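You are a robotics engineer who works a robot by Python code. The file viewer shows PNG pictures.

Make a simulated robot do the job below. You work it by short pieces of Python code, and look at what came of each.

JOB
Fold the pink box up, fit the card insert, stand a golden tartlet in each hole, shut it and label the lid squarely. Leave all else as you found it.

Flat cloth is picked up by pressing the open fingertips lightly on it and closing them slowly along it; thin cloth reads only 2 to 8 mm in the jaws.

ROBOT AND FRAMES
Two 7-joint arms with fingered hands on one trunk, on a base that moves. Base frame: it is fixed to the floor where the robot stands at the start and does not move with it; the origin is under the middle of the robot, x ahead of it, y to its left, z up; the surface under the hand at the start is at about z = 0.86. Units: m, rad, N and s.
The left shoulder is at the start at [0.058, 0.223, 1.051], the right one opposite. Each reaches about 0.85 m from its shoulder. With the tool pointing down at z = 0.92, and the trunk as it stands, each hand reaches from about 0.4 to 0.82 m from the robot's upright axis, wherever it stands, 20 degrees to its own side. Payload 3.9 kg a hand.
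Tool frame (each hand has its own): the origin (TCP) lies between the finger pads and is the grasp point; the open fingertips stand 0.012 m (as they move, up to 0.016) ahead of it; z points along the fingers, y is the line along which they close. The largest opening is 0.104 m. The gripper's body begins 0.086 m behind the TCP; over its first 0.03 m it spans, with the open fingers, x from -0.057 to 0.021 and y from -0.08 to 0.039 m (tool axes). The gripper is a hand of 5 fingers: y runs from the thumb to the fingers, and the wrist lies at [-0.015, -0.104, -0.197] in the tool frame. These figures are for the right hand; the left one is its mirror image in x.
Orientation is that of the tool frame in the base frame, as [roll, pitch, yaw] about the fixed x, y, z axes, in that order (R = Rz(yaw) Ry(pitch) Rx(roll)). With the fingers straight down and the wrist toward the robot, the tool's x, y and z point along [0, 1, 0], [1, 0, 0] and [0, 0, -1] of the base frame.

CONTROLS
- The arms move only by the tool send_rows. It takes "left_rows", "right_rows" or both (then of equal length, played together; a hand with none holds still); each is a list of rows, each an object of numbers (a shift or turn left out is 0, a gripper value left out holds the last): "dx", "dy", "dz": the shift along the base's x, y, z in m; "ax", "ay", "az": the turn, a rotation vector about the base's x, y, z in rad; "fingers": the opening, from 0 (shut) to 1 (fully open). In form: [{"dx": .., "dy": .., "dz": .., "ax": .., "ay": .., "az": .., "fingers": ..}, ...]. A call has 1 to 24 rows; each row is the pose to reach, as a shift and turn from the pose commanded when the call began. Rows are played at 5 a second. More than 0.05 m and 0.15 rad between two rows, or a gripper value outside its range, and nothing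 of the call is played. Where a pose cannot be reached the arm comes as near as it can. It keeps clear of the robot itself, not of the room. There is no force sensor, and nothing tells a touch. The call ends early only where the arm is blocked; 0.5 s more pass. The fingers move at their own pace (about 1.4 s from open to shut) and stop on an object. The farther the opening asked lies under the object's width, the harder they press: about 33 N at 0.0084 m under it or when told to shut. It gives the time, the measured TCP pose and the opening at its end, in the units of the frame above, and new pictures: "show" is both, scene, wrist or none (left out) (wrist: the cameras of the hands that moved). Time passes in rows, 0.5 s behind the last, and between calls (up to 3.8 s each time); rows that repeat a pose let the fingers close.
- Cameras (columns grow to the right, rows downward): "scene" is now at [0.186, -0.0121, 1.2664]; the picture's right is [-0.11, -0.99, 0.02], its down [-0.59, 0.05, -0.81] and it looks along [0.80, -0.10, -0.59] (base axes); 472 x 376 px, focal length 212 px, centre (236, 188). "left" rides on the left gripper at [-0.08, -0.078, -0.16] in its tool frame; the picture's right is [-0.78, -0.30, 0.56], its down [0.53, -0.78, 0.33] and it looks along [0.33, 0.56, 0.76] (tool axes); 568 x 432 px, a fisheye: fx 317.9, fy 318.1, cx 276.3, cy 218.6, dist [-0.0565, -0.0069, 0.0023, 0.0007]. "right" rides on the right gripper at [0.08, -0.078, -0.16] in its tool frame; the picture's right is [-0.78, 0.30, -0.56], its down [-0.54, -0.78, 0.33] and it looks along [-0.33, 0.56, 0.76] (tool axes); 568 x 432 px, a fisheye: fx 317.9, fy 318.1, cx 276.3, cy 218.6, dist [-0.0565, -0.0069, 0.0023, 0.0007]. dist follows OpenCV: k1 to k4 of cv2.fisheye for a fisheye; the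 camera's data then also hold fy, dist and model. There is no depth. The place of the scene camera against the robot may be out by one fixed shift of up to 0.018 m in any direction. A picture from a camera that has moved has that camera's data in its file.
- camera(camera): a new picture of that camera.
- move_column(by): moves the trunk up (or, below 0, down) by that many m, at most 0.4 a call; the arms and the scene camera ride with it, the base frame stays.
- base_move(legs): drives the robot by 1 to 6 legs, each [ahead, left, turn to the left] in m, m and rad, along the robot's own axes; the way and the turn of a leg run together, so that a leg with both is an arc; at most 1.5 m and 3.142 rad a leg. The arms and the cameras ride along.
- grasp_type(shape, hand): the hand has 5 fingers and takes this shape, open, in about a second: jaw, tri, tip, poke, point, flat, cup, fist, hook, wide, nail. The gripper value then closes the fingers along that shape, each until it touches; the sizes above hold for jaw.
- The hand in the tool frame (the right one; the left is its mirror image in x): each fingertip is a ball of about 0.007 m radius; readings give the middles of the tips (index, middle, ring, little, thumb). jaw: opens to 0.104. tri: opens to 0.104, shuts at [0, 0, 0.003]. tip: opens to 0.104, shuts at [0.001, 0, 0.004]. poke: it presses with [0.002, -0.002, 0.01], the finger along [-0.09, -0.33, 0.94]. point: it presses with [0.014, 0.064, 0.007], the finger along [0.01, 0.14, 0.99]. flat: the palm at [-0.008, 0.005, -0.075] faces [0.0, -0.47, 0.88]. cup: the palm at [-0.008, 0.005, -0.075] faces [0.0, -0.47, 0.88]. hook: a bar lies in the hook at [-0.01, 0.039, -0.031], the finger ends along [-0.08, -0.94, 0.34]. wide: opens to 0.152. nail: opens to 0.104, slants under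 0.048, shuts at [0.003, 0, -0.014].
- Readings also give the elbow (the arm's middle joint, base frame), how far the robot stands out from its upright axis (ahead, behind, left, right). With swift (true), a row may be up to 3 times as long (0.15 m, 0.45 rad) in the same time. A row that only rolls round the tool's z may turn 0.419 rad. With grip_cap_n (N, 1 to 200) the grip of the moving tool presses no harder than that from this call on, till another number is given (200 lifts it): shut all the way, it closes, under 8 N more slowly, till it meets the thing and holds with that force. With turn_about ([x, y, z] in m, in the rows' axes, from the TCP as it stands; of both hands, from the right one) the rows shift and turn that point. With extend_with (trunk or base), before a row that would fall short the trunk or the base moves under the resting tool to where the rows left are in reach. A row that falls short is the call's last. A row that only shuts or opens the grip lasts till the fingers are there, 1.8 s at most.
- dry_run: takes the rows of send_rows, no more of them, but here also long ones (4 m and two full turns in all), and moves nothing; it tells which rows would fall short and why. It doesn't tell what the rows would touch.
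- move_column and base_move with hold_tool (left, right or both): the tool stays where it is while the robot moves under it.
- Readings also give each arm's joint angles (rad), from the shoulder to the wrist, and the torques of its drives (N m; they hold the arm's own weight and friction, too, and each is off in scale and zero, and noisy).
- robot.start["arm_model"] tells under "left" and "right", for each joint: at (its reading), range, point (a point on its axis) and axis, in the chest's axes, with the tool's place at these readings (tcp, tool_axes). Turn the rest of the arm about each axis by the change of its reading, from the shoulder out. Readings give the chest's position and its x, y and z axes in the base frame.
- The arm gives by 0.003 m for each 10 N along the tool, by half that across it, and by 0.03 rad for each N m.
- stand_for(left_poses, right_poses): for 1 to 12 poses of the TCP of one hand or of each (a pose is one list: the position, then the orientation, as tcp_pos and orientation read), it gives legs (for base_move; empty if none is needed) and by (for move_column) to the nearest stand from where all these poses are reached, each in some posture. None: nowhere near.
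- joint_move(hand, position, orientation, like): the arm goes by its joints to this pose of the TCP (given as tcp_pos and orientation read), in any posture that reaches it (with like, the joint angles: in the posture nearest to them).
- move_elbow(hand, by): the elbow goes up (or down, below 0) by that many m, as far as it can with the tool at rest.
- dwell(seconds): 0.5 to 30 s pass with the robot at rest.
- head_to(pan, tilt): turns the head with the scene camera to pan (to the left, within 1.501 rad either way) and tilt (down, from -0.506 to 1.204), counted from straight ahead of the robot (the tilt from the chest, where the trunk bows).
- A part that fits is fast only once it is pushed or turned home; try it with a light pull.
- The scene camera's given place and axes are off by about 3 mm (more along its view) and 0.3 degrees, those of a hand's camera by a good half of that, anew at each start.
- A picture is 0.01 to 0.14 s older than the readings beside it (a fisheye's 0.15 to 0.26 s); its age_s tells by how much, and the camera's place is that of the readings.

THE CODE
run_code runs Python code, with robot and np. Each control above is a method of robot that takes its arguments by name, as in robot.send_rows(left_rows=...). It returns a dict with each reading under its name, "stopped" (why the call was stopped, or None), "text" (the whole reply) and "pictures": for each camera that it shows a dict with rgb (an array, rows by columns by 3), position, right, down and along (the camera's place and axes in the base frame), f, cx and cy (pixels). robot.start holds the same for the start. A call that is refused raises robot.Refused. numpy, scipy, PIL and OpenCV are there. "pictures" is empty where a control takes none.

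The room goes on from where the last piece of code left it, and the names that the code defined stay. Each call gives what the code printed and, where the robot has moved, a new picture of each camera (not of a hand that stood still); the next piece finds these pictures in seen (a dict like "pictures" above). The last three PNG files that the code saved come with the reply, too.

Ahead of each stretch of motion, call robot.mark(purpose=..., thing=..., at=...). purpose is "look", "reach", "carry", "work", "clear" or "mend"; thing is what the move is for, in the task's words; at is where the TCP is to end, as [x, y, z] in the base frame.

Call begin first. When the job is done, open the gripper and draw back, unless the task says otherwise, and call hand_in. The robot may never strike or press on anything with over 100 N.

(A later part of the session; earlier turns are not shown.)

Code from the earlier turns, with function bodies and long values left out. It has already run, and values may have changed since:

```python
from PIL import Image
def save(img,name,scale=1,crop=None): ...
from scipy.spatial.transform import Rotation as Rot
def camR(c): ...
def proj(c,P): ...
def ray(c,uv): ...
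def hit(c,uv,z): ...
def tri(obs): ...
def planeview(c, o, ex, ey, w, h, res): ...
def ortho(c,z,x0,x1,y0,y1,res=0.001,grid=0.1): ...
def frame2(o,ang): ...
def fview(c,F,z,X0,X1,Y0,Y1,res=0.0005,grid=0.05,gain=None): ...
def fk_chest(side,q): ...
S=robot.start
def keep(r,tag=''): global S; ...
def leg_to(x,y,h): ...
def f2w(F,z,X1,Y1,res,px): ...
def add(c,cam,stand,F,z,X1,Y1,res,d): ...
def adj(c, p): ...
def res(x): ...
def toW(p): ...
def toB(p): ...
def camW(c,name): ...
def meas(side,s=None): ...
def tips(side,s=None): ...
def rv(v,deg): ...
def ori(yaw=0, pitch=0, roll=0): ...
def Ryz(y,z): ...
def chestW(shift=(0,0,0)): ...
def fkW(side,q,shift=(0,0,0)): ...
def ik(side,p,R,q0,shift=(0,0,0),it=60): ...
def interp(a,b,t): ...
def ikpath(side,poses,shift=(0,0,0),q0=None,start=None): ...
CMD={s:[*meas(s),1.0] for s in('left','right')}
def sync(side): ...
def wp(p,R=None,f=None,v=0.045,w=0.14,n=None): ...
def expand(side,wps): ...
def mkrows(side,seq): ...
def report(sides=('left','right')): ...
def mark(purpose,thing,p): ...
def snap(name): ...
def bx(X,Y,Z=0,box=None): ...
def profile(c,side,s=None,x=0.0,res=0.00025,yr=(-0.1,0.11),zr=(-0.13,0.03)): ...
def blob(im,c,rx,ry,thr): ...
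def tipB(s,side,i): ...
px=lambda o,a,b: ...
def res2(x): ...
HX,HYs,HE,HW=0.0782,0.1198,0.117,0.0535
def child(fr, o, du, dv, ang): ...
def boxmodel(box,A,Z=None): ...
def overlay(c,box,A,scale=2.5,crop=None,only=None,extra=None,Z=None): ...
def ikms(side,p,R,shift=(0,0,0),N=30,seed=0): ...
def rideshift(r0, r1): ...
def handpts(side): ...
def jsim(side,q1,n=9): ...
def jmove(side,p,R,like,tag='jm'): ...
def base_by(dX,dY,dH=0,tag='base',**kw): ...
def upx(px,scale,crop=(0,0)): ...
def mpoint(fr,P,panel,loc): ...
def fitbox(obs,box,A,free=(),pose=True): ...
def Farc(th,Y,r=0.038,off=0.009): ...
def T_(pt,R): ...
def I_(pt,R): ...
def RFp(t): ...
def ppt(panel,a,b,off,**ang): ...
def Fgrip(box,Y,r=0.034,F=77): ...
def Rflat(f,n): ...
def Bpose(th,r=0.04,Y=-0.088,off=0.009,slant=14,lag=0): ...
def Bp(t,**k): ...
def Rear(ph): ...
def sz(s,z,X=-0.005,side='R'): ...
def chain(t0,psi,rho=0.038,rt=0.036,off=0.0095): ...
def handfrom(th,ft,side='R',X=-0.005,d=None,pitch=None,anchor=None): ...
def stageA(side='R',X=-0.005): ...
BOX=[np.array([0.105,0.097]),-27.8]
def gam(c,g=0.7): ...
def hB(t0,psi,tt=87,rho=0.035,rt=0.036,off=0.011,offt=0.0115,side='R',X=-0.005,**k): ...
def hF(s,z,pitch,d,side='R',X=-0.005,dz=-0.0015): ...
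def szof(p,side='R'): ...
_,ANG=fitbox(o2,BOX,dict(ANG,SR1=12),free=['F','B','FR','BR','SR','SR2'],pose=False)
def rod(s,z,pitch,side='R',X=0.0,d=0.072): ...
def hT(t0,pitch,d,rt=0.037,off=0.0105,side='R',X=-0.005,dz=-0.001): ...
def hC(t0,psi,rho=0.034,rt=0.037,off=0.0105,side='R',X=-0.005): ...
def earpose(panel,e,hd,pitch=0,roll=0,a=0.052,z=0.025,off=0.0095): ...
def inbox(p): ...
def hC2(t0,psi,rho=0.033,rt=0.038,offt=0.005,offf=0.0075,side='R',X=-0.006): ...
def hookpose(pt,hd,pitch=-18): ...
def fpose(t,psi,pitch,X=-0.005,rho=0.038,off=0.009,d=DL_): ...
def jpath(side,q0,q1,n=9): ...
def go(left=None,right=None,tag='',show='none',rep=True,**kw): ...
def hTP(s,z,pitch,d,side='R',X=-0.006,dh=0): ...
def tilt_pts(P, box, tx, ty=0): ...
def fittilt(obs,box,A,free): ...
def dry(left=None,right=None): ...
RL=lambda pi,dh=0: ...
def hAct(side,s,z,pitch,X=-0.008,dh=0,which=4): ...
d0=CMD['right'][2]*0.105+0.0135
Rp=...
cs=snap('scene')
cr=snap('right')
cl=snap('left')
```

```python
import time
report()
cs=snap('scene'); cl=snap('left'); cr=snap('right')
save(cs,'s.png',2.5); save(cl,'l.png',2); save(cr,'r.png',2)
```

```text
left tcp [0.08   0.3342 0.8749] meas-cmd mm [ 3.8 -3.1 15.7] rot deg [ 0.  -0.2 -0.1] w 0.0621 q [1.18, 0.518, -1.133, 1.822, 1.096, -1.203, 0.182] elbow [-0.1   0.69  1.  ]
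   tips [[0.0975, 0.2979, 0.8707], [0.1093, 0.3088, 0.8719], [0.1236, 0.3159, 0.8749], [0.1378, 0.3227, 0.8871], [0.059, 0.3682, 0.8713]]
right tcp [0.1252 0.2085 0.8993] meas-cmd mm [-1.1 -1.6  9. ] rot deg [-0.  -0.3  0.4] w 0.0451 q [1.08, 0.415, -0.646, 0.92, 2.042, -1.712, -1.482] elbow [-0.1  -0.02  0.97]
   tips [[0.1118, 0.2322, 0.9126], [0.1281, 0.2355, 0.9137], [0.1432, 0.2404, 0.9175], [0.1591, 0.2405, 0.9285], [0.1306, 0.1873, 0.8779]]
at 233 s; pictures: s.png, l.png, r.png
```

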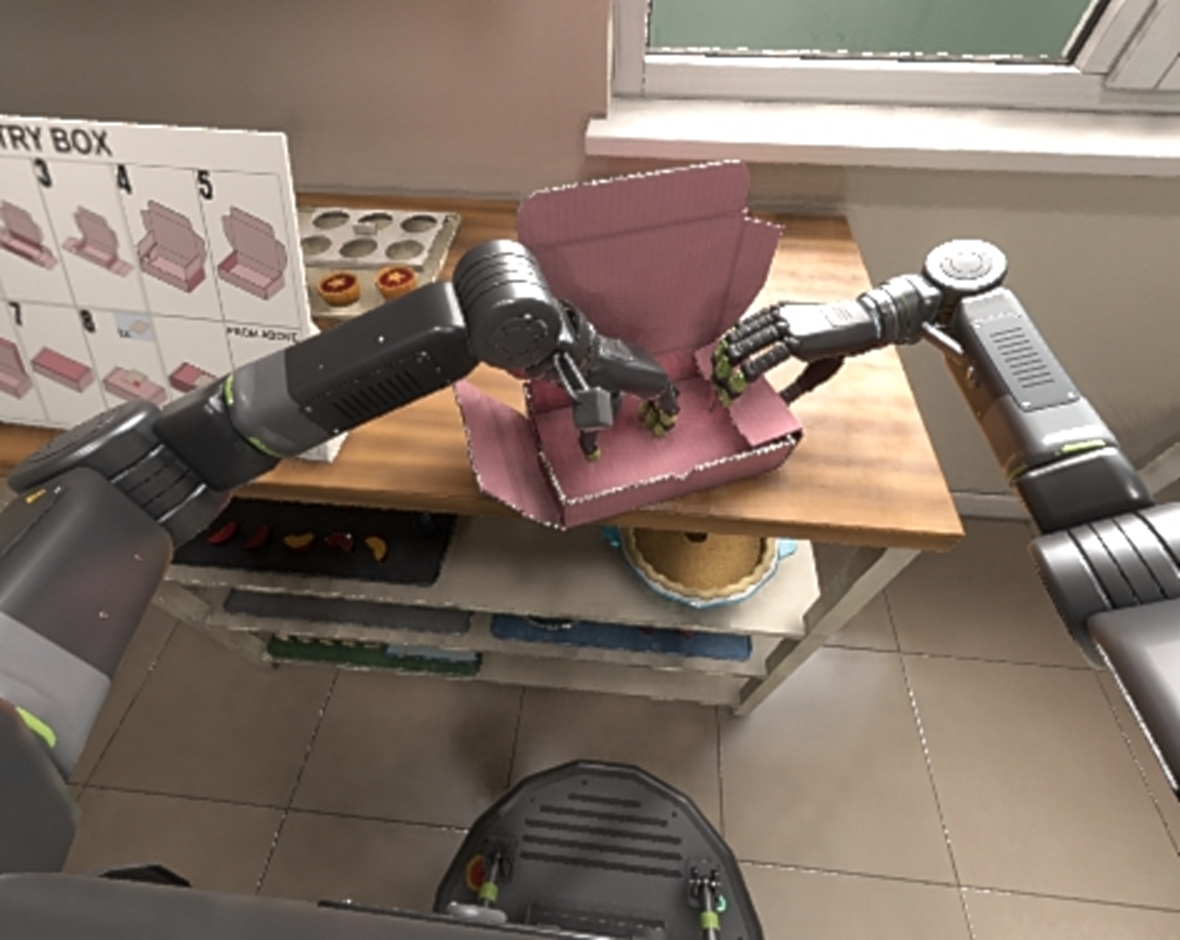

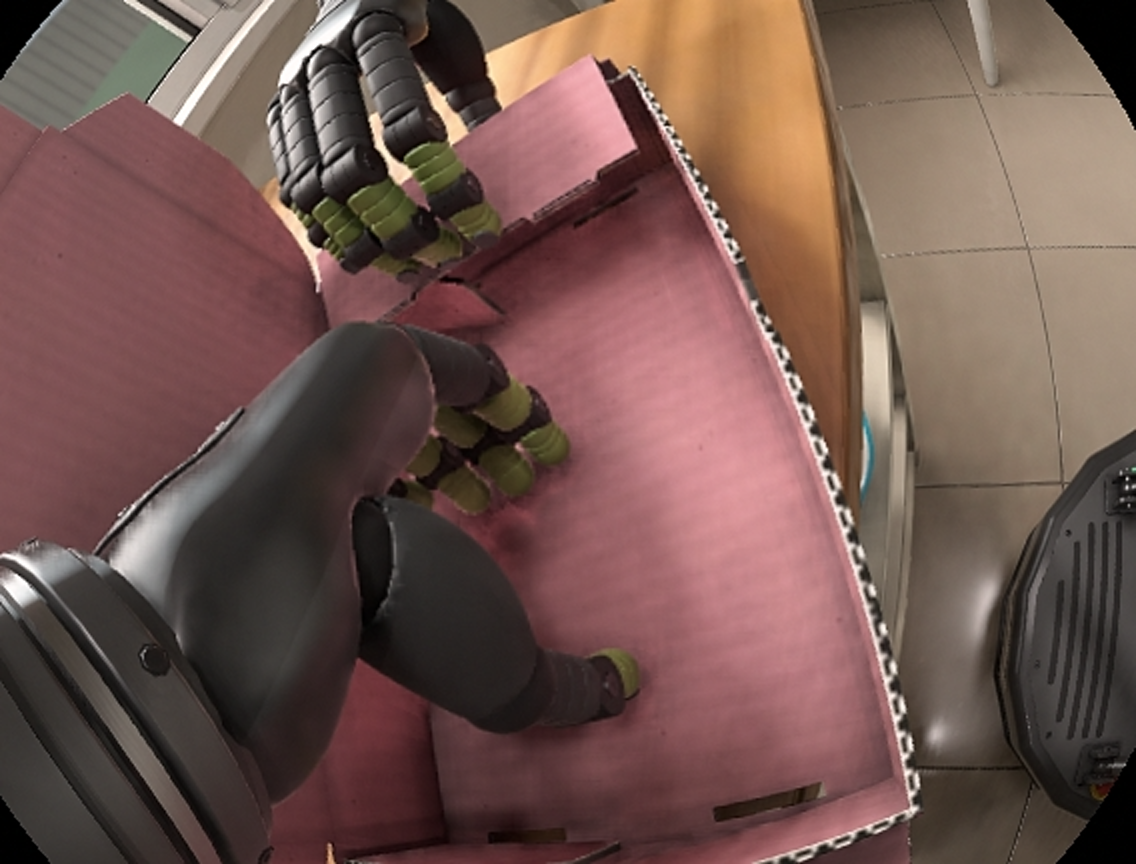

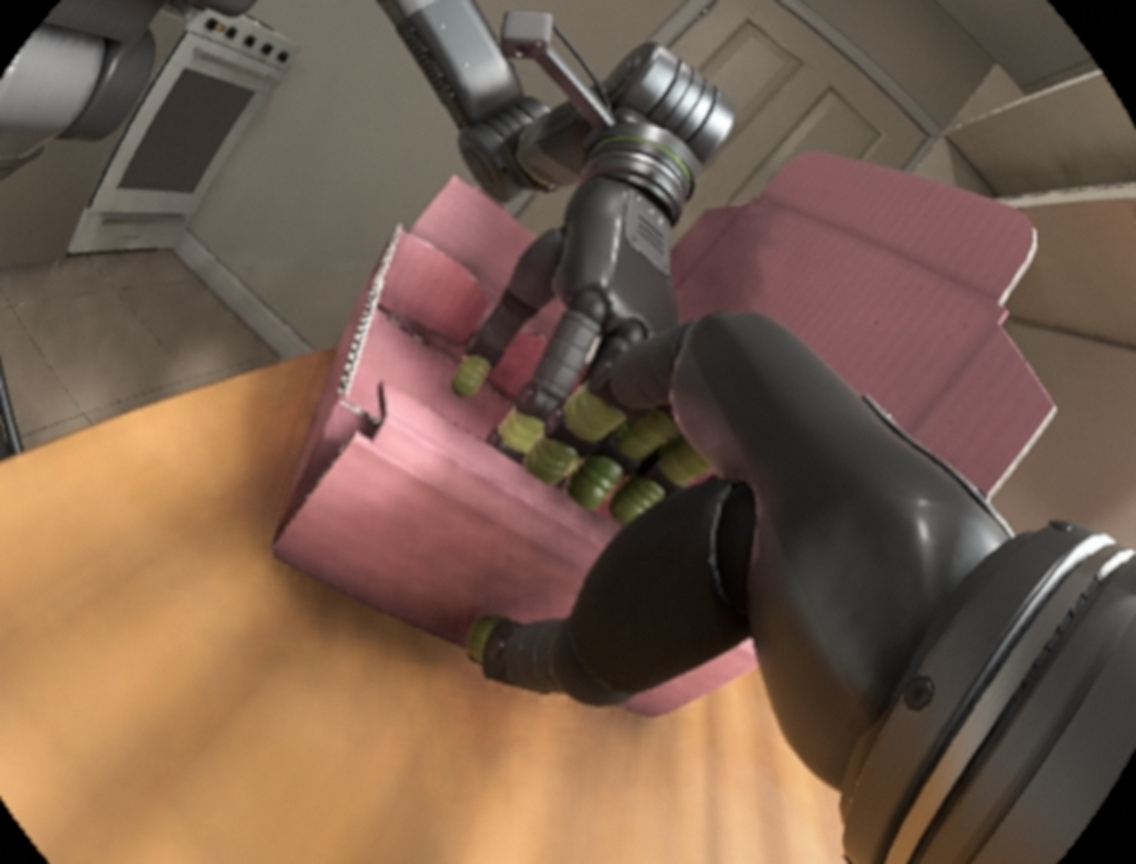

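```python
A=dict(ANG); A.update(F=87,B=90,FL=88,BL=88,FR=90,BR=137,SR=80,SR1=55,SR2=60,SL=50)
Image.fromarray(overlay(cs,BOX,A,scale=6,crop=(170,120,340,225))).save('s.png')
Image.fromarray(overlay(cl,BOX,A,scale=2,only=['base','F','B','FL','BL','SL','FR','BR','SR2','slot0','slot1','slot2','slot3'])).save('l.png')
Image.fromarray(overlay(cr,BOX,A,scale=4,crop=(120,70,400,330),only=['base','F','FL','BL','SL','SL2','SR','SR2'])).save('r.png')
```

```text
at 233 s; pictures: s.png, l.png, r.png
```

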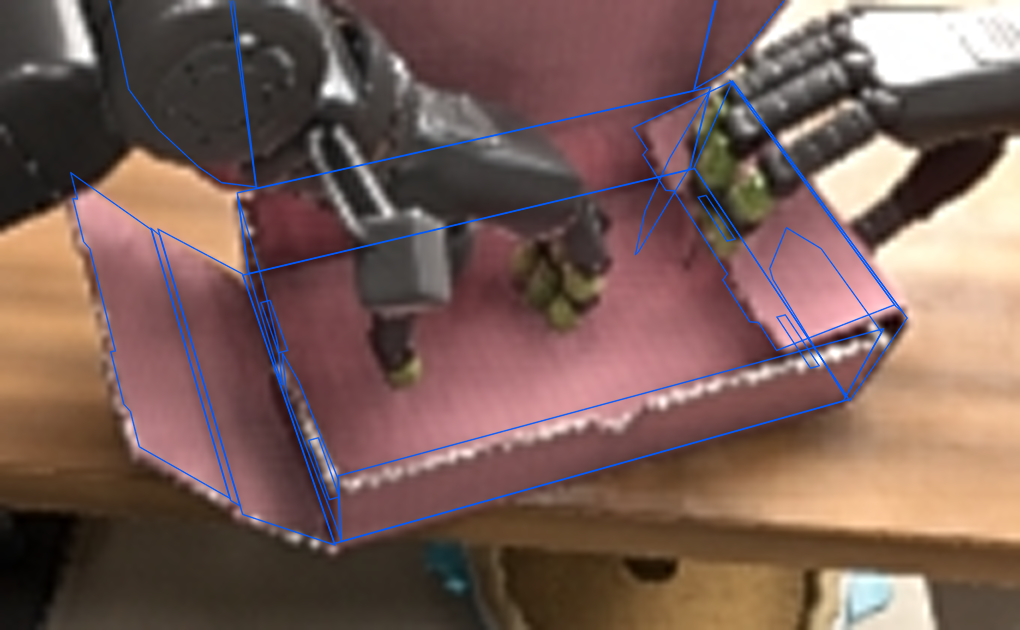

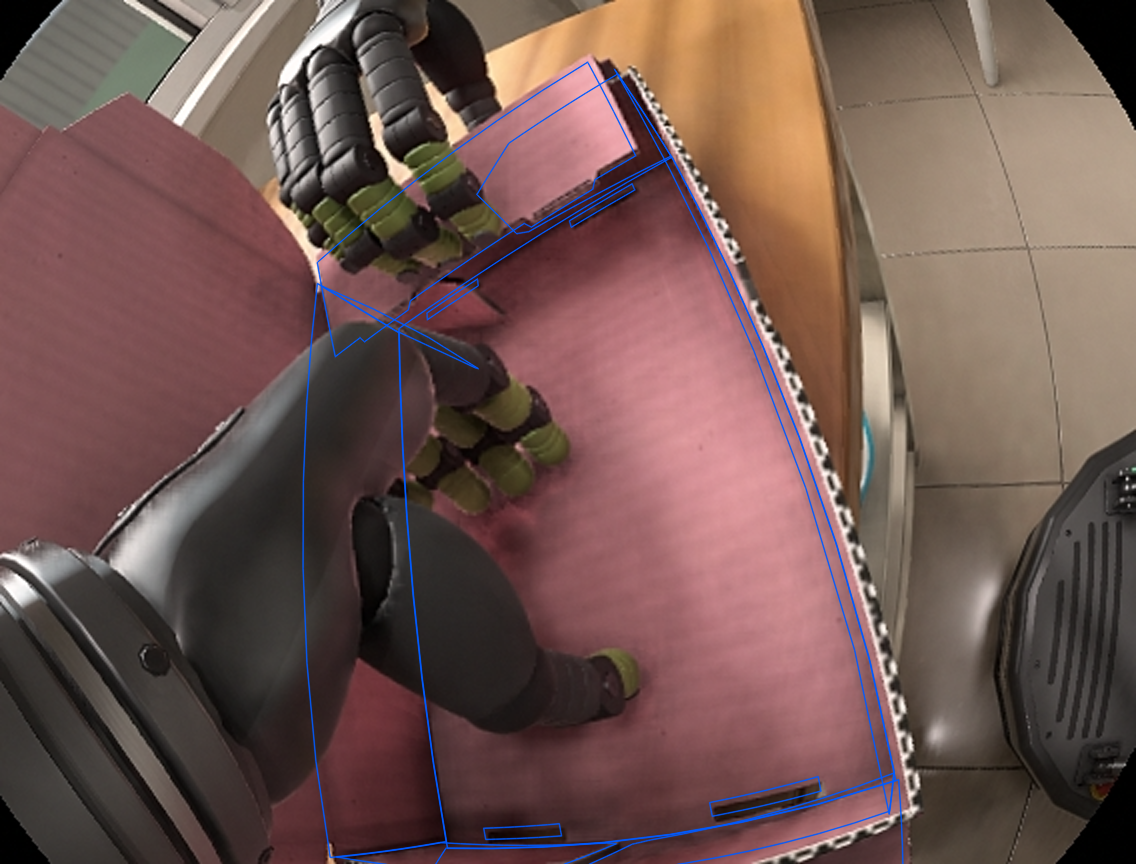

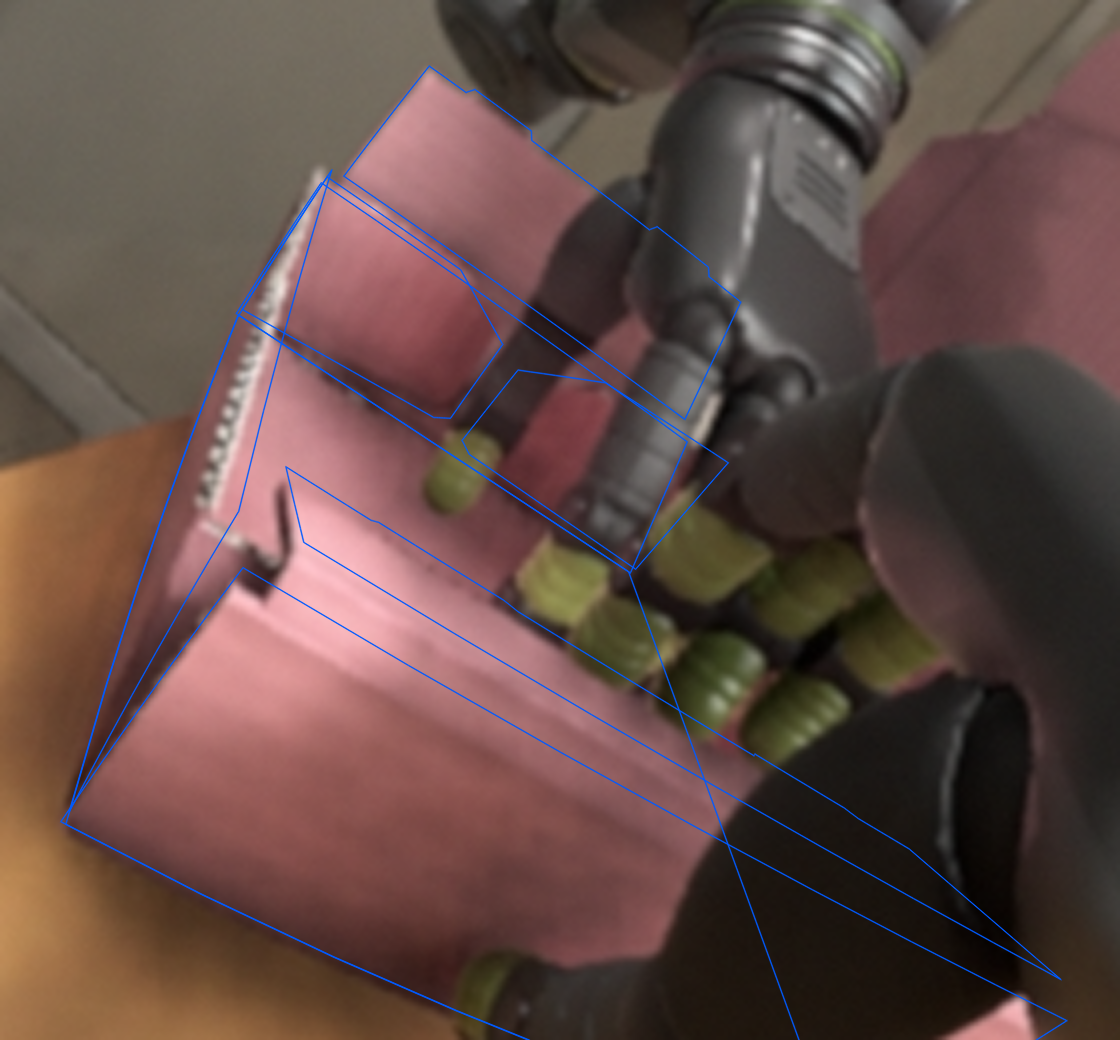

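```python
BOX=[BOX[0]+0.002*rv([0,0,1],BOX[1])[:2,1],BOX[1]]
print('left szof',szof(CMD['left'][0],'L'),'R tips',szof(tips('right'),'R'))
fL=(0.06-0.0135)/0.105
def LP(s,z,pi,X=-0.005,dh=0,f=fL,**k): return wp(sz(s,z,X,'L'),RL(pi,dh),f,**k)
pre=fpose(50,8,66,off=0.02)
P1=[LP(0.085,0.05,3,X=-0.003,dh=8,f=0.6),LP(0.05,0.11,12,dh=5),LP(0.0,0.14,24,dh=2),LP(-0.06,0.135,40),LP(-0.10,0.10,54),LP(-0.10,0.062,63),pre]
print(szof(pre['p'],'L'))
dry(left=P1)
SW=[fpose(56,26,66),fpose(69,32,65),fpose(80,37,63),fpose(90,42,59)]
dry(left=P1+SW)
try:
    print(ikpath('left',P1+SW))
except Exception as e: print(e)
```

```text
left szof [-0.005  0.088 -0.002] R tips [[-0.0133  0.0409  0.0514]
 [ 0.003   0.0376  0.0525]
 [ 0.0188  0.0362  0.0563]
 [ 0.0335  0.03    0.0673]
 [-0.0136 -0.0078  0.0167]]
[-0.005  -0.0911  0.0433]
left every row is in reach
left every row is in reach
0
at 233 s; pictures: scene
```

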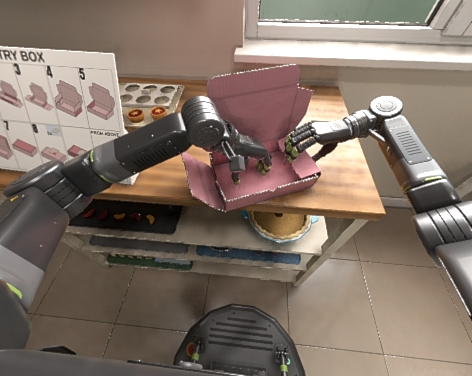

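```python
def PR(ws): return [(w['p'],w['R']) for w in ws]
q=ikpath('left',PR(P1+SW))
def tipsat(w,side='left'):
    d=w['f']*0.105+0.0135; sx=-1 if side=='left' else 1
    T=np.array([[0.006*sx,d/2,0.0035],[-0.011*sx,d/2,0.004],[-0.028*sx,d/2,0],[-0.043*sx,d/2,-0.016],[0,-d/2,0.0025]])
    return w['p']+T@w['R'].T
for w in P1+SW: print(szof(tipsat(w),'L')[[0,4]].round(3).tolist())
```

```text
left err 0.000 margin 0.65 q [ 1.21  0.56 -1.08  1.86  1.18 -1.21  0.14] elbow [-0.1   0.7   1.01] wrist [0.03 0.45 1.1 ]
left err 0.000 margin 0.52 q [ 1.2   0.72 -0.94  2.    1.33 -1.14  0.06] elbow [-0.13  0.75  1.02] wrist [0.01 0.51 1.14]
left err 0.000 margin 0.41 q [ 1.04  0.95 -0.76  2.1   1.57 -0.93 -0.17] elbow [-0.19  0.8   1.02] wrist [-0.02  0.58  1.14]
left err 0.000 margin 0.38 q [ 0.57  1.18 -0.45  2.12  2.11 -0.65 -0.8 ] elbow [-0.29  0.85  1.01] wrist [-0.05  0.67  1.08]
left err 0.000 margin 0.39 q [ 0.04  1.03 -0.04  2.03  2.46 -0.75 -1.35] elbow [-0.35  0.83  0.95] wrist [-0.07  0.72  0.99]
left err 0.000 margin 0.35 q [-0.02  0.82 -0.02  1.9   2.52 -0.9  -1.56] elbow [-0.37  0.79  0.9 ] wrist [-0.07  0.72  0.92]
left err 0.000 margin 0.35 q [-0.01  0.73 -0.05  1.84  2.51 -0.95 -1.63] elbow [-0.37  0.77  0.88] wrist [-0.07  0.71  0.89]
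left err 0.000 margin 0.35 q [ 0.07  0.73 -0.11  1.89  2.47 -0.85 -1.57] elbow [-0.35  0.76  0.88] wrist [-0.06  0.69  0.91]
left err 0.000 margin 0.40 q [ 0.14  0.73 -0.19  1.92  2.42 -0.77 -1.51] elbow [-0.33  0.76  0.88] wrist [-0.05  0.66  0.92]
left err 0.000 margin 0.45 q [ 0.21  0.74 -0.28  1.93  2.36 -0.7  -1.45] elbow [-0.31  0.76  0.88] wrist [-0.04  0.64  0.93]
left err 0.000 margin 0.51 q [ 0.3   0.77 -0.38  1.95  2.27 -0.62 -1.35] elbow [-0.29  0.77  0.89] wrist [-0.03  0.63  0.94]
[[-0.004, 0.124, 0.049], [-0.008, 0.047, 0.046]]
[[-0.008, 0.08, 0.113], [-0.008, 0.021, 0.101]]
[[-0.01, 0.029, 0.149], [-0.006, -0.026, 0.126]]
[[-0.011, -0.035, 0.152], [-0.005, -0.081, 0.114]]
[[-0.011, -0.08, 0.122], [-0.005, -0.116, 0.074]]
[[-0.011, -0.083, 0.087], [-0.005, -0.111, 0.034]]
[[-0.011, -0.076, 0.069], [-0.005, -0.101, 0.015]]
[[-0.011, -0.047, 0.088], [-0.005, -0.072, 0.034]]
[[-0.011, -0.022, 0.097], [-0.005, -0.048, 0.043]]
[[-0.011, 0.001, 0.099], [-0.005, -0.027, 0.046]]
[[-0.011, 0.021, 0.095], [-0.005, -0.011, 0.045]]
at 233 s; pictures: none, as the robot has not moved
```

```python
pre=fpose(50,10,60,rho=0.041,off=0.019)
P1=[LP(0.085,0.05,3,X=-0.003,dh=8,f=0.55,v=0.03),LP(0.05,0.11,12,dh=5),LP(0.0,0.14,24,dh=2),LP(-0.06,0.135,39),LP(-0.097,0.10,51),pre]
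th=CMD['right'][0]+CMD['right'][1]@np.array(S['right_fingertips'][4])
Rr=ori(BOX[1]+84,39)
rw=wp(th+[0,0,0.002]-Rr@np.array(S['right_fingertips'][4]),Rr,None,n=1)
print(np.degrees(Rot.from_matrix(Rr@CMD['right'][1].T).magnitude()), rw['p']-CMD['right'][0])
mark('reach','left side flap of the pink box',pre['p'])
r=go(left=P1,right=[rw],tag='toL',show='both')
print(szof(tips('right'),'R').round(4)); print(szof(tips('left'),'L').round(4))
```

```text
2.999999999999997 [ 0.0003 -0.0011  0.0031]
toL rows 12 t 235.7
left tcp [0.0051 0.504  0.9087] meas-cmd mm [-0.2 -0.5 -2. ] rot deg [-0.2  0.1 -0.2] w 0.0458 q [-0.019, 0.826, -0.047, 1.922, 2.464, -0.871, -1.538] elbow [-0.36  0.79  0.9 ]
   tips [[0.0066, 0.4846, 0.9319], [0.0216, 0.4907, 0.9324], [0.0366, 0.5007, 0.9358], [0.0463, 0.515, 0.9425], [-0.0001, 0.5158, 0.88]]
right tcp [0.125  0.2083 0.8973] meas-cmd mm [-1.6 -0.7  3.9] rot deg [-0.4 -0.2 -0.4] w 0.0481 q [1.066, 0.41, -0.625, 0.895, 2.066, -1.719, -1.497] elbow [-0.1  -0.02  0.97]
   tips [[0.1119, 0.2314, 0.9139], [0.128, 0.236, 0.9136], [0.1437, 0.2392, 0.9165], [0.1598, 0.2386, 0.9273], [0.1321, 0.1857, 0.8746]]
[[-0.0135  0.0401  0.0527]
 [ 0.0031  0.0381  0.0524]
 [ 0.0188  0.0349  0.0553]
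 [ 0.0334  0.028   0.0661]
 [-0.0128 -0.0099  0.0134]]
[[-0.0115 -0.0747  0.0707]
 [ 0.0047 -0.0744  0.0712]
 [ 0.0224 -0.0778  0.0746]
 [ 0.037  -0.0872  0.0813]
 [-0.0055 -0.106   0.0188]]
at 236 s; pictures: scene, left
```

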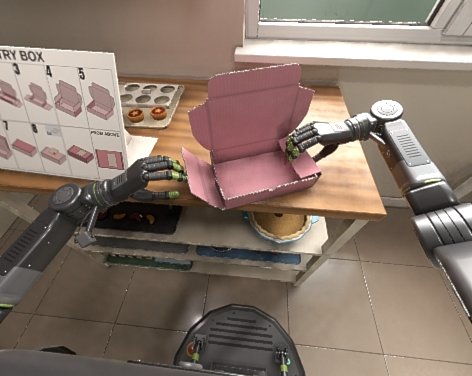

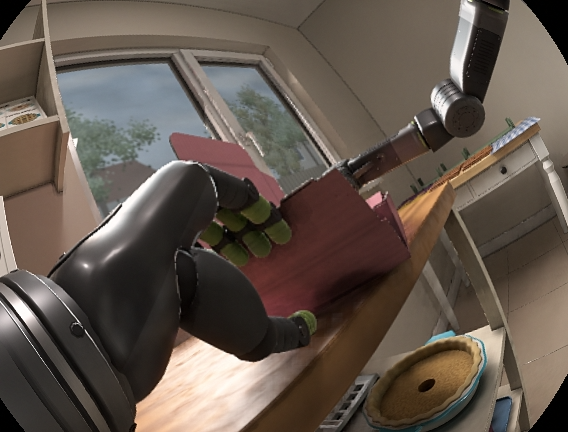

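```python
cs=snap('scene'); cl=snap('left'); cr=snap('right')
A=dict(ANG); A.update(F=82,B=90,FL=88,BL=88,FR=90,BR=137,SR=77,SR1=50,SR2=57,SL=50)
Image.fromarray(np.vstack([overlay(cs,BOX,A,scale=6,crop=(170,120,340,225)),overlay(cs,BOX,A,scale=6,crop=(170,120,340,225),only=['x'])])).save('s.png')
Image.fromarray(overlay(cl,BOX,A,scale=4,crop=(230,130,450,350),only=['base','F','SL','SL2'])).save('l.png')
Image.fromarray(overlay(cr,BOX,A,scale=4,crop=(120,70,400,330),only=['base','F','FL','BL','SL','SL2','SR','SR2'])).save('r.png')
```

```text
at 236 s; pictures: s.png, l.png, r.png
```

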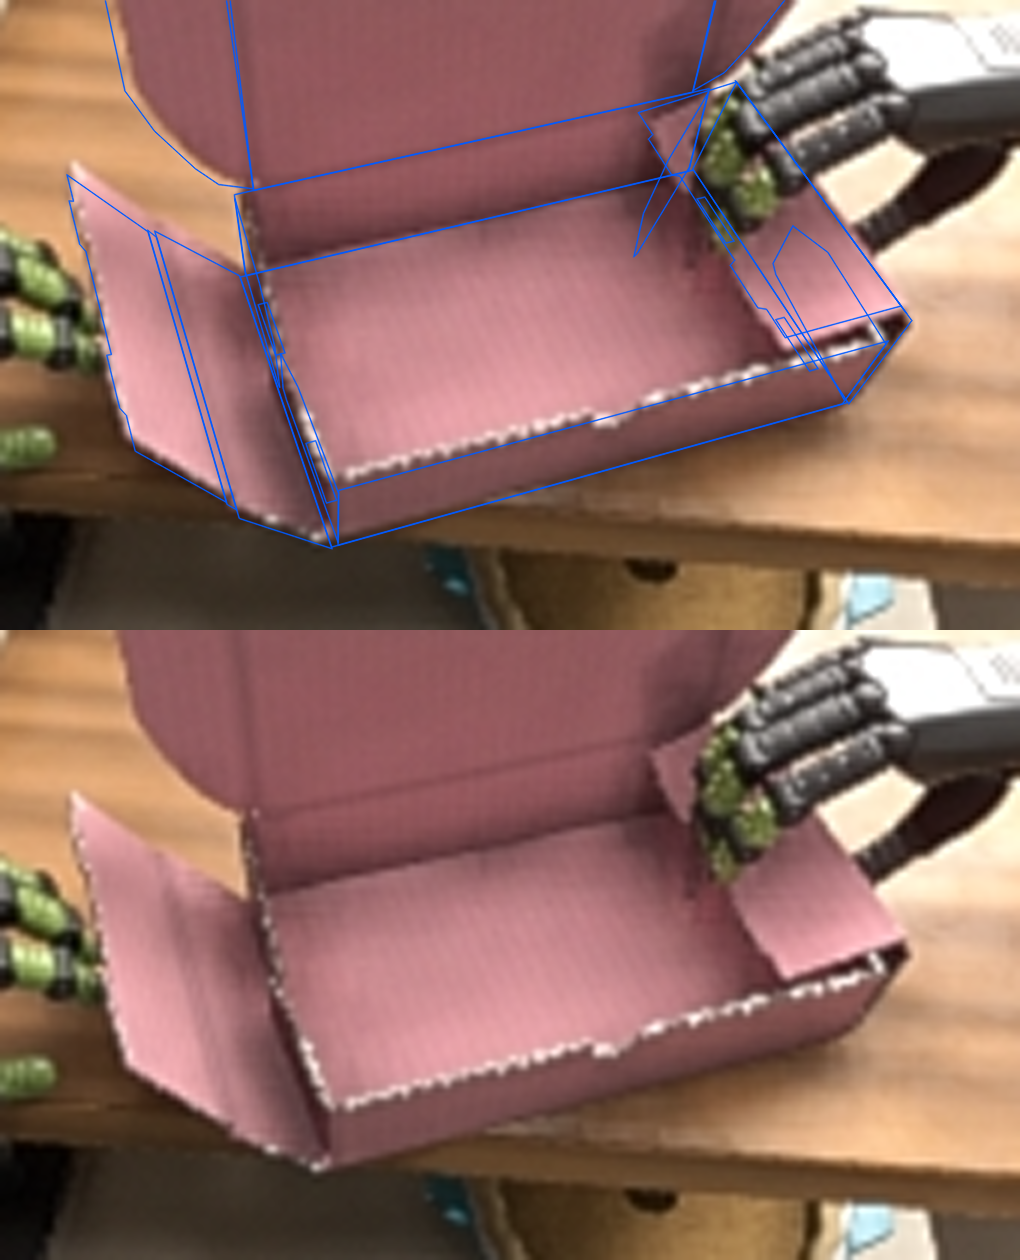

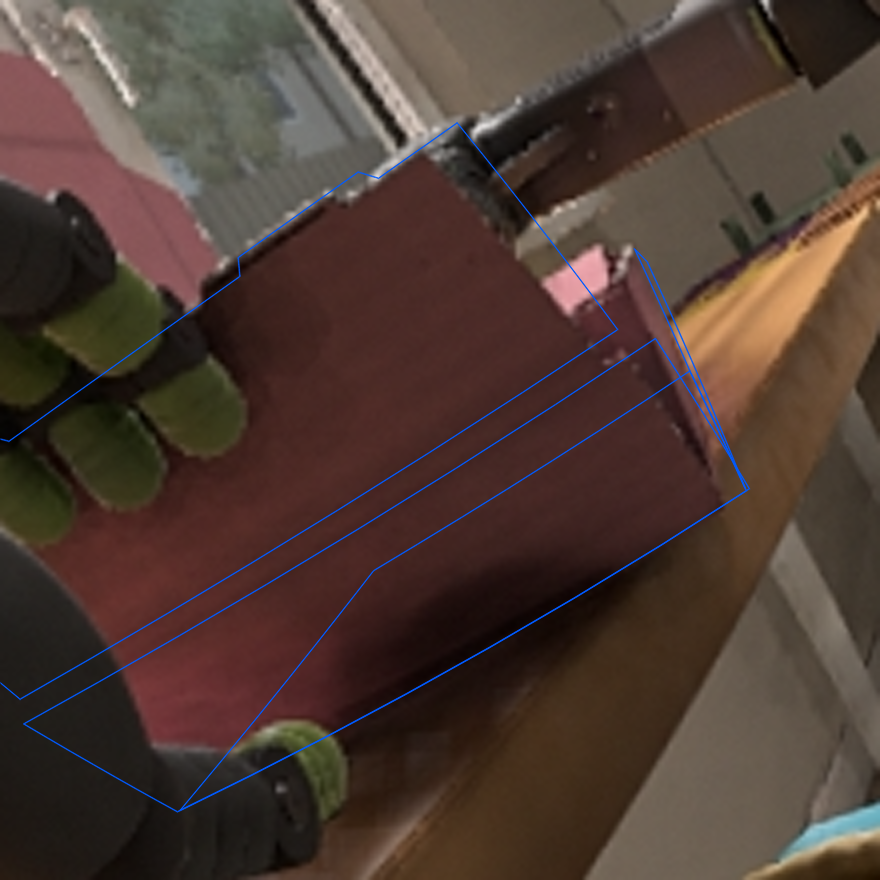

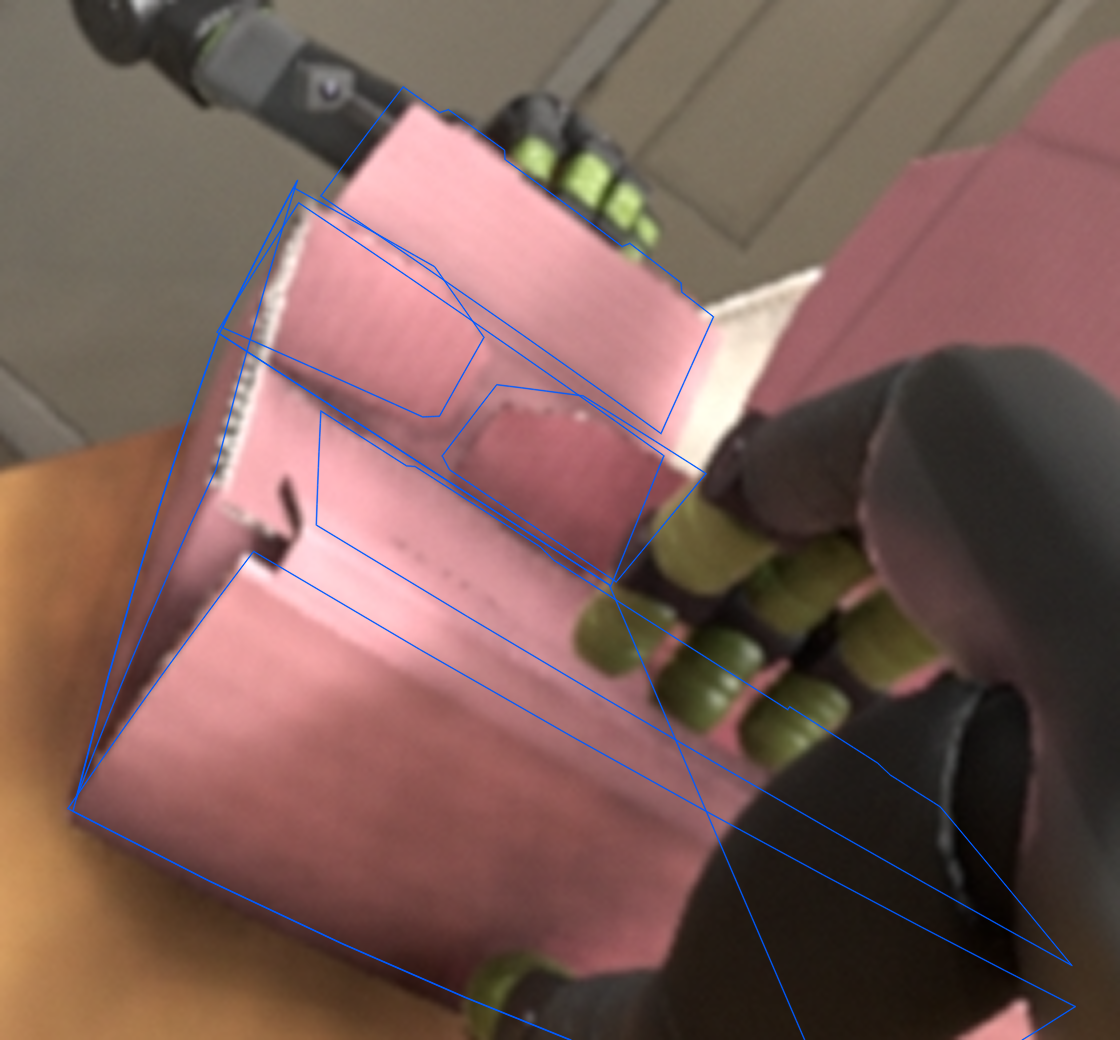

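```python
print(HX,HYs,HE,HW)
us=lambda p:upx(p,6,(170,120)); ul=lambda p:upx(p,4,(230,130)); ur=lambda p:upx(p,4,(120,70))
obs=[(cs,'F',(HW,HE),us((333,478))),(cs,'F',(0,HE),us((328,540))),(cs,'F',(0,-HE),us((850,400))),(cs,'B',(HW,HE),us((248,185))),
(cs,'SL2',(0.0515,0.072),us((73,163))),(cs,'SL2',(0.0515,-0.072),us((128,435))),
(cl,'SL',(0,-0.079),ul((720,505))),(cl,'SL2',(0.0515,-0.072),ul((425,152))),
(cr,'SR',(0,-0.079),ur((75,820))),(cr,'F',(HW,HE),ur((303,205))),(cr,'SL2',(0.0515,-0.072),ur((413,102))),(cr,'SR',(0.0543,-0.079),ur((243,555)))]
b,a=fitbox(obs,BOX,A,free=('F','B','SL','SL1','SR'))
```

```text
0.0782 0.1198 0.117 0.0535
fit [array([0.0974, 0.3077]), np.float64(21.611565907971148)] {'F': 80.2, 'B': 92.3, 'SL': 53.0, 'SL1': 1.6, 'SR': 77.2} res [1.1 2.2 0.9 0.6 0.1 0.5 1.7 0.8 2.4 4.2 1.2 2. ]
at 236 s; pictures: none, as the robot has not moved
```

```python
BOX=[np.array(b[0]),float(b[1])]; ANG.update(a)
SW=[fpose(56,20,61),fpose(68,26,62),fpose(79,32,61),fpose(90,40,58)]
for w in SW: w['v']=0.015
mark('work','left side wall of the pink box',SW[-1]['p'])
r=go(left=SW,tag='upL',show='none')
print(szof(tips('right'),'R').round(4)); print(szof(tips('left'),'L').round(4))
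cs=snap('scene'); cl=snap('left'); cr=snap('right')
A=dict(ANG); A.update(SL=88,SL1=20,SL2=20,FL=90,BL=90,BR=137,SR1=55,SR2=60)
def look3(A,sc=(170,120,340,225),lc=(200,110,480,370),rc=(120,70,400,330),only=None):
    global cs,cl,cr
    cs=snap('scene'); cl=snap('left'); cr=snap('right')
    Image.fromarray(np.vstack([overlay(cs,BOX,A,scale=6,crop=sc,only=only),overlay(cs,BOX,A,scale=6,crop=sc,only=['x'])])).save('s.png')
    o=only or ['base','F','SL','SL2','SR','SR2']
    Image.fromarray(overlay(cl,BOX,A,scale=3.5,crop=lc,only=o)).save('l.png')
    Image.fromarray(overlay(cr,BOX,A,scale=3.5,crop=rc,only=o)).save('r.png')
look3(A)
```

```text
upL rows 9 t 238.1
left tcp [0.0485 0.4181 0.9344] meas-cmd mm [-0.4  1.6  0.7] rot deg [-0.2 -0.3 -0.1] w 0.0466 q [0.328, 0.768, -0.375, 1.932, 2.25, -0.663, -1.318] elbow [-0.28  0.77  0.89]
   tips [[0.0497, 0.3975, 0.9591], [0.065, 0.4061, 0.9569], [0.0801, 0.4133, 0.9611], [0.0902, 0.4271, 0.9682], [0.0434, 0.431, 0.9062]]
[[-0.0148  0.0431  0.0529]
 [ 0.0026  0.0418  0.0518]
 [ 0.0177  0.0387  0.0555]
 [ 0.0324  0.0321  0.0662]
 [-0.0127 -0.0067  0.0134]]
[[-0.0113  0.0188  0.0979]
 [ 0.0061  0.0164  0.0957]
 [ 0.0228  0.0153  0.0999]
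 [ 0.0373  0.0062  0.107 ]
 [-0.0048 -0.0147  0.045 ]]
at 238 s; pictures: scene, left, s.png, l.png, r.png
```

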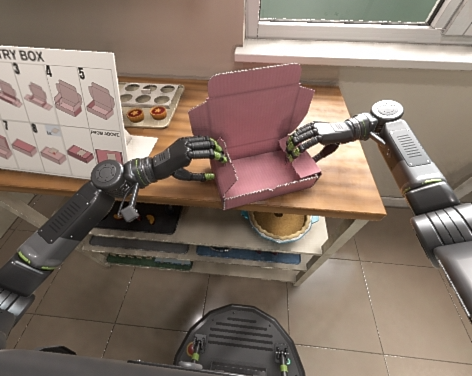

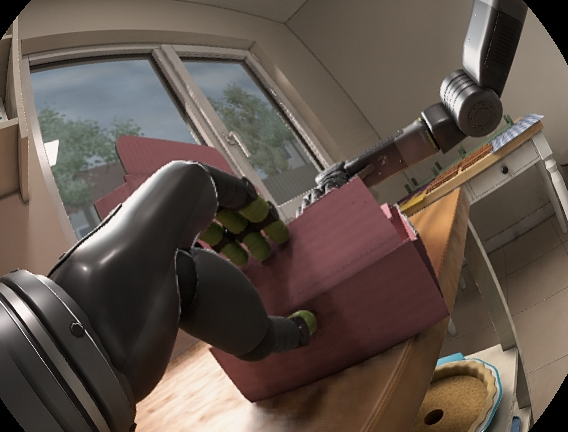

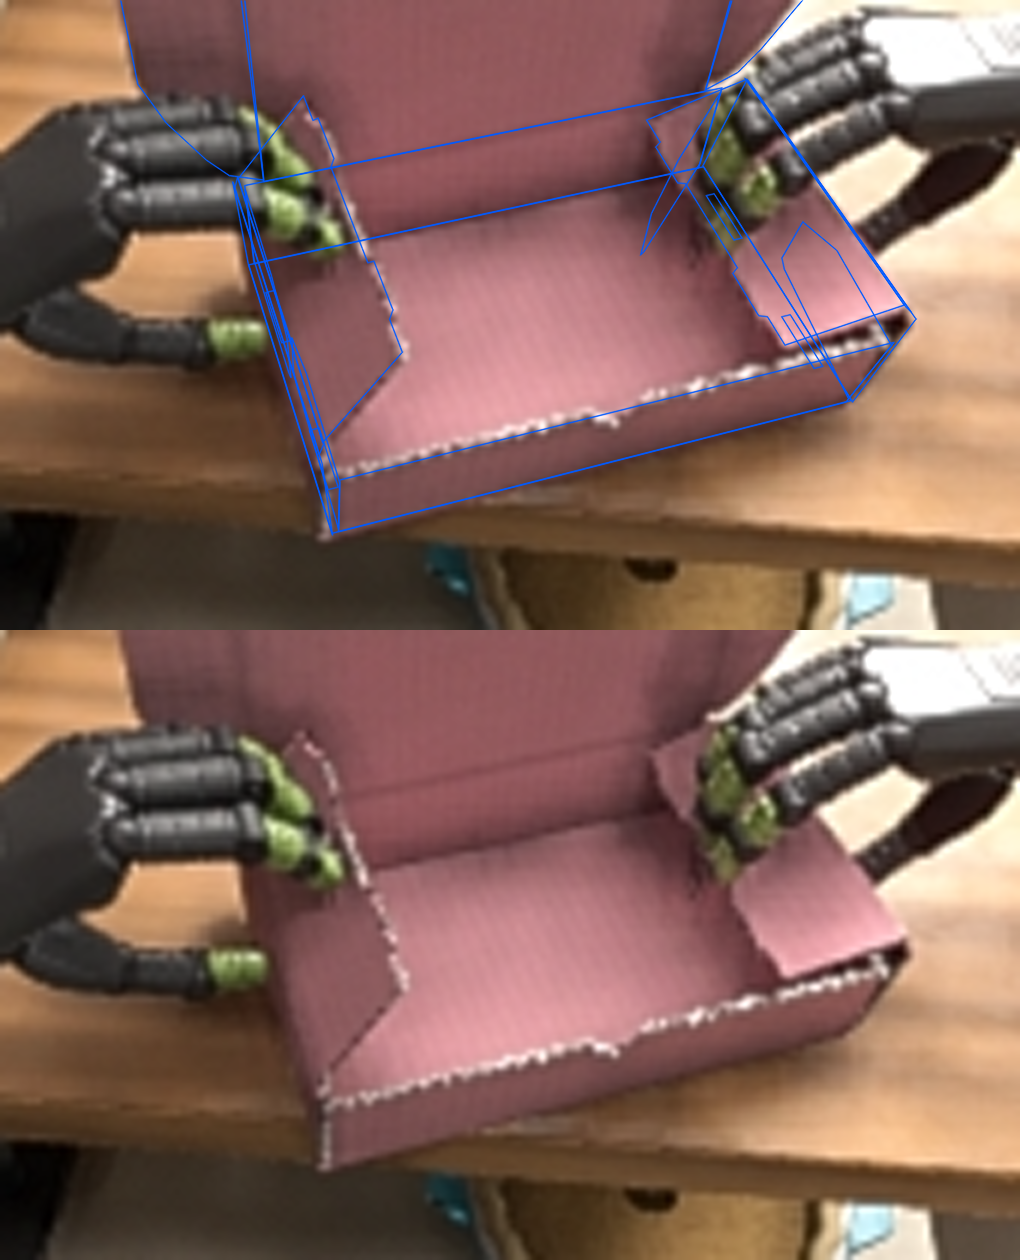

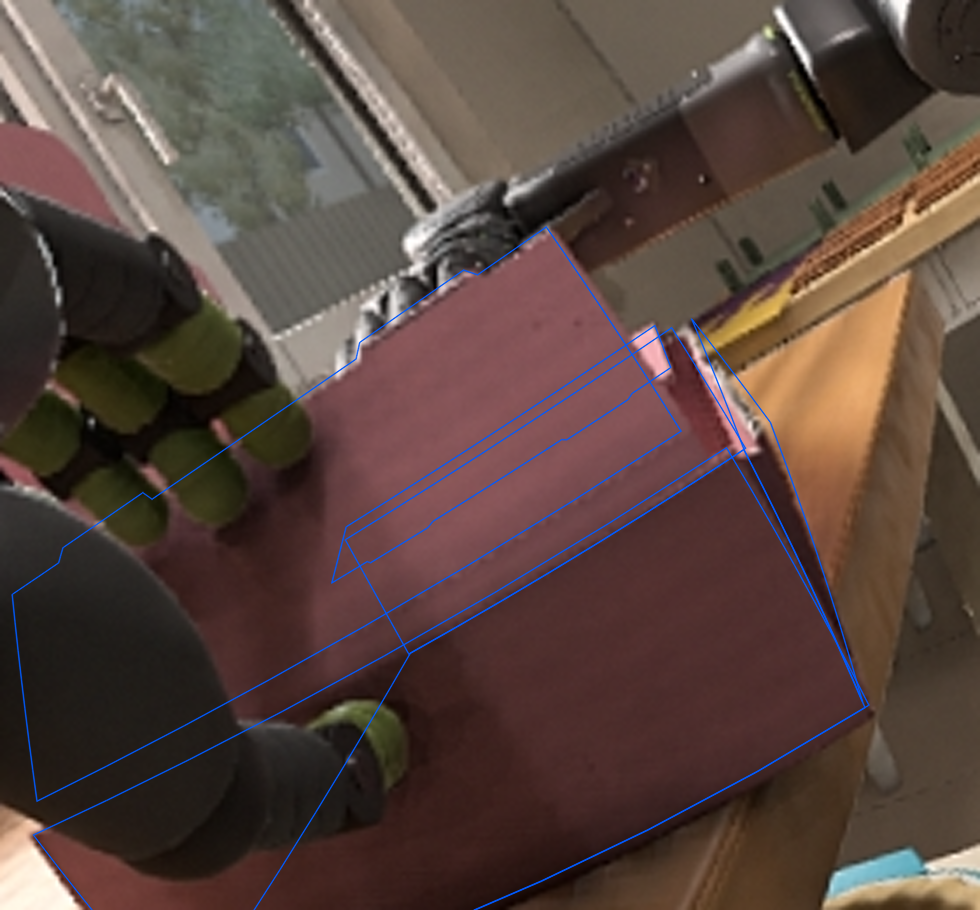

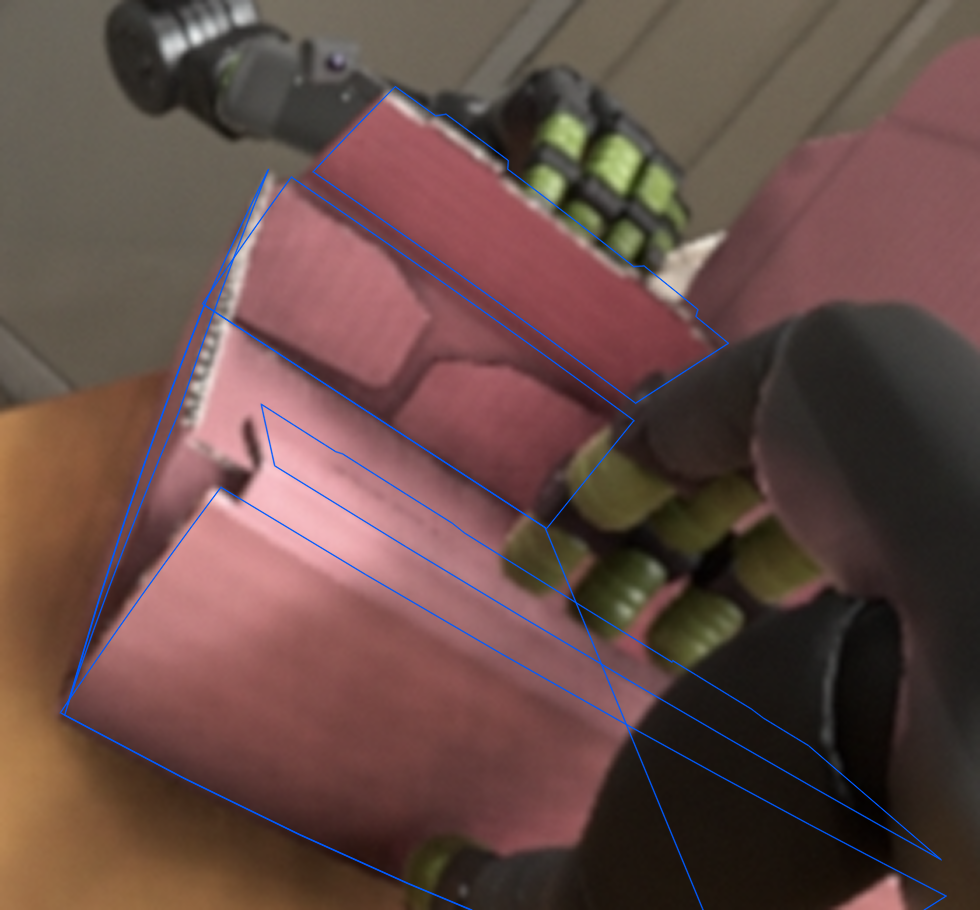

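```python
W=[hTP(-0.008,0.044,46,0.058,'L'),hTP(-0.006,0.044,31,0.054,'L'),hTP(-0.004,0.044,16,0.047,'L')]
W2=[hTP(-0.004,0.042,3,0.040,'L'),hTP(-0.005,0.038,-4,0.032,'L'),hTP(-0.006,0.034,-3,0.024,'L')]
for w in W+W2: w['v']=0.012; w['w']=0.1
if dry(left=W+W2):
    mark('work','left side wall of the pink box',W[-1]['p'])
    r=go(left=W,tag='rollL1',show='none')
    print(szof(tips('right'),'R').round(4)); print(szof(tips('left'),'L').round(4))
    A=dict(ANG); A.update(F=84,SL=89,SL1=50,SL2=50,FL=90,BL=90,BR=137,SR1=55,SR2=60)
    look3(A)
```

```text
left every row is in reach
rollL1 rows 9 t 240.4
left tcp [0.0544 0.4024 0.9163] meas-cmd mm [0.2 1.9 2.3] rot deg [0.2 0.  0.2] w 0.0412 q [1.082, 0.876, -1.002, 2.004, 1.482, -0.906, -0.237] elbow [-0.16  0.79  1.01]
   tips [[0.0584, 0.3779, 0.9203], [0.0743, 0.3813, 0.9198], [0.0873, 0.3912, 0.9228], [0.1011, 0.3982, 0.935], [0.0441, 0.4249, 0.9074]]
[[-0.0134  0.0411  0.052 ]
 [ 0.0043  0.0406  0.0519]
 [ 0.019   0.0366  0.0545]
 [ 0.0337  0.0301  0.0652]
 [-0.0116 -0.0087  0.0124]]
[[-0.0105  0.0402  0.0591]
 [ 0.0056  0.0429  0.0586]
 [ 0.0213  0.0385  0.0616]
 [ 0.0368  0.037   0.0738]
 [-0.0064 -0.0088  0.0462]]
at 240 s; pictures: scene, left, s.png, l.png, r.png
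```

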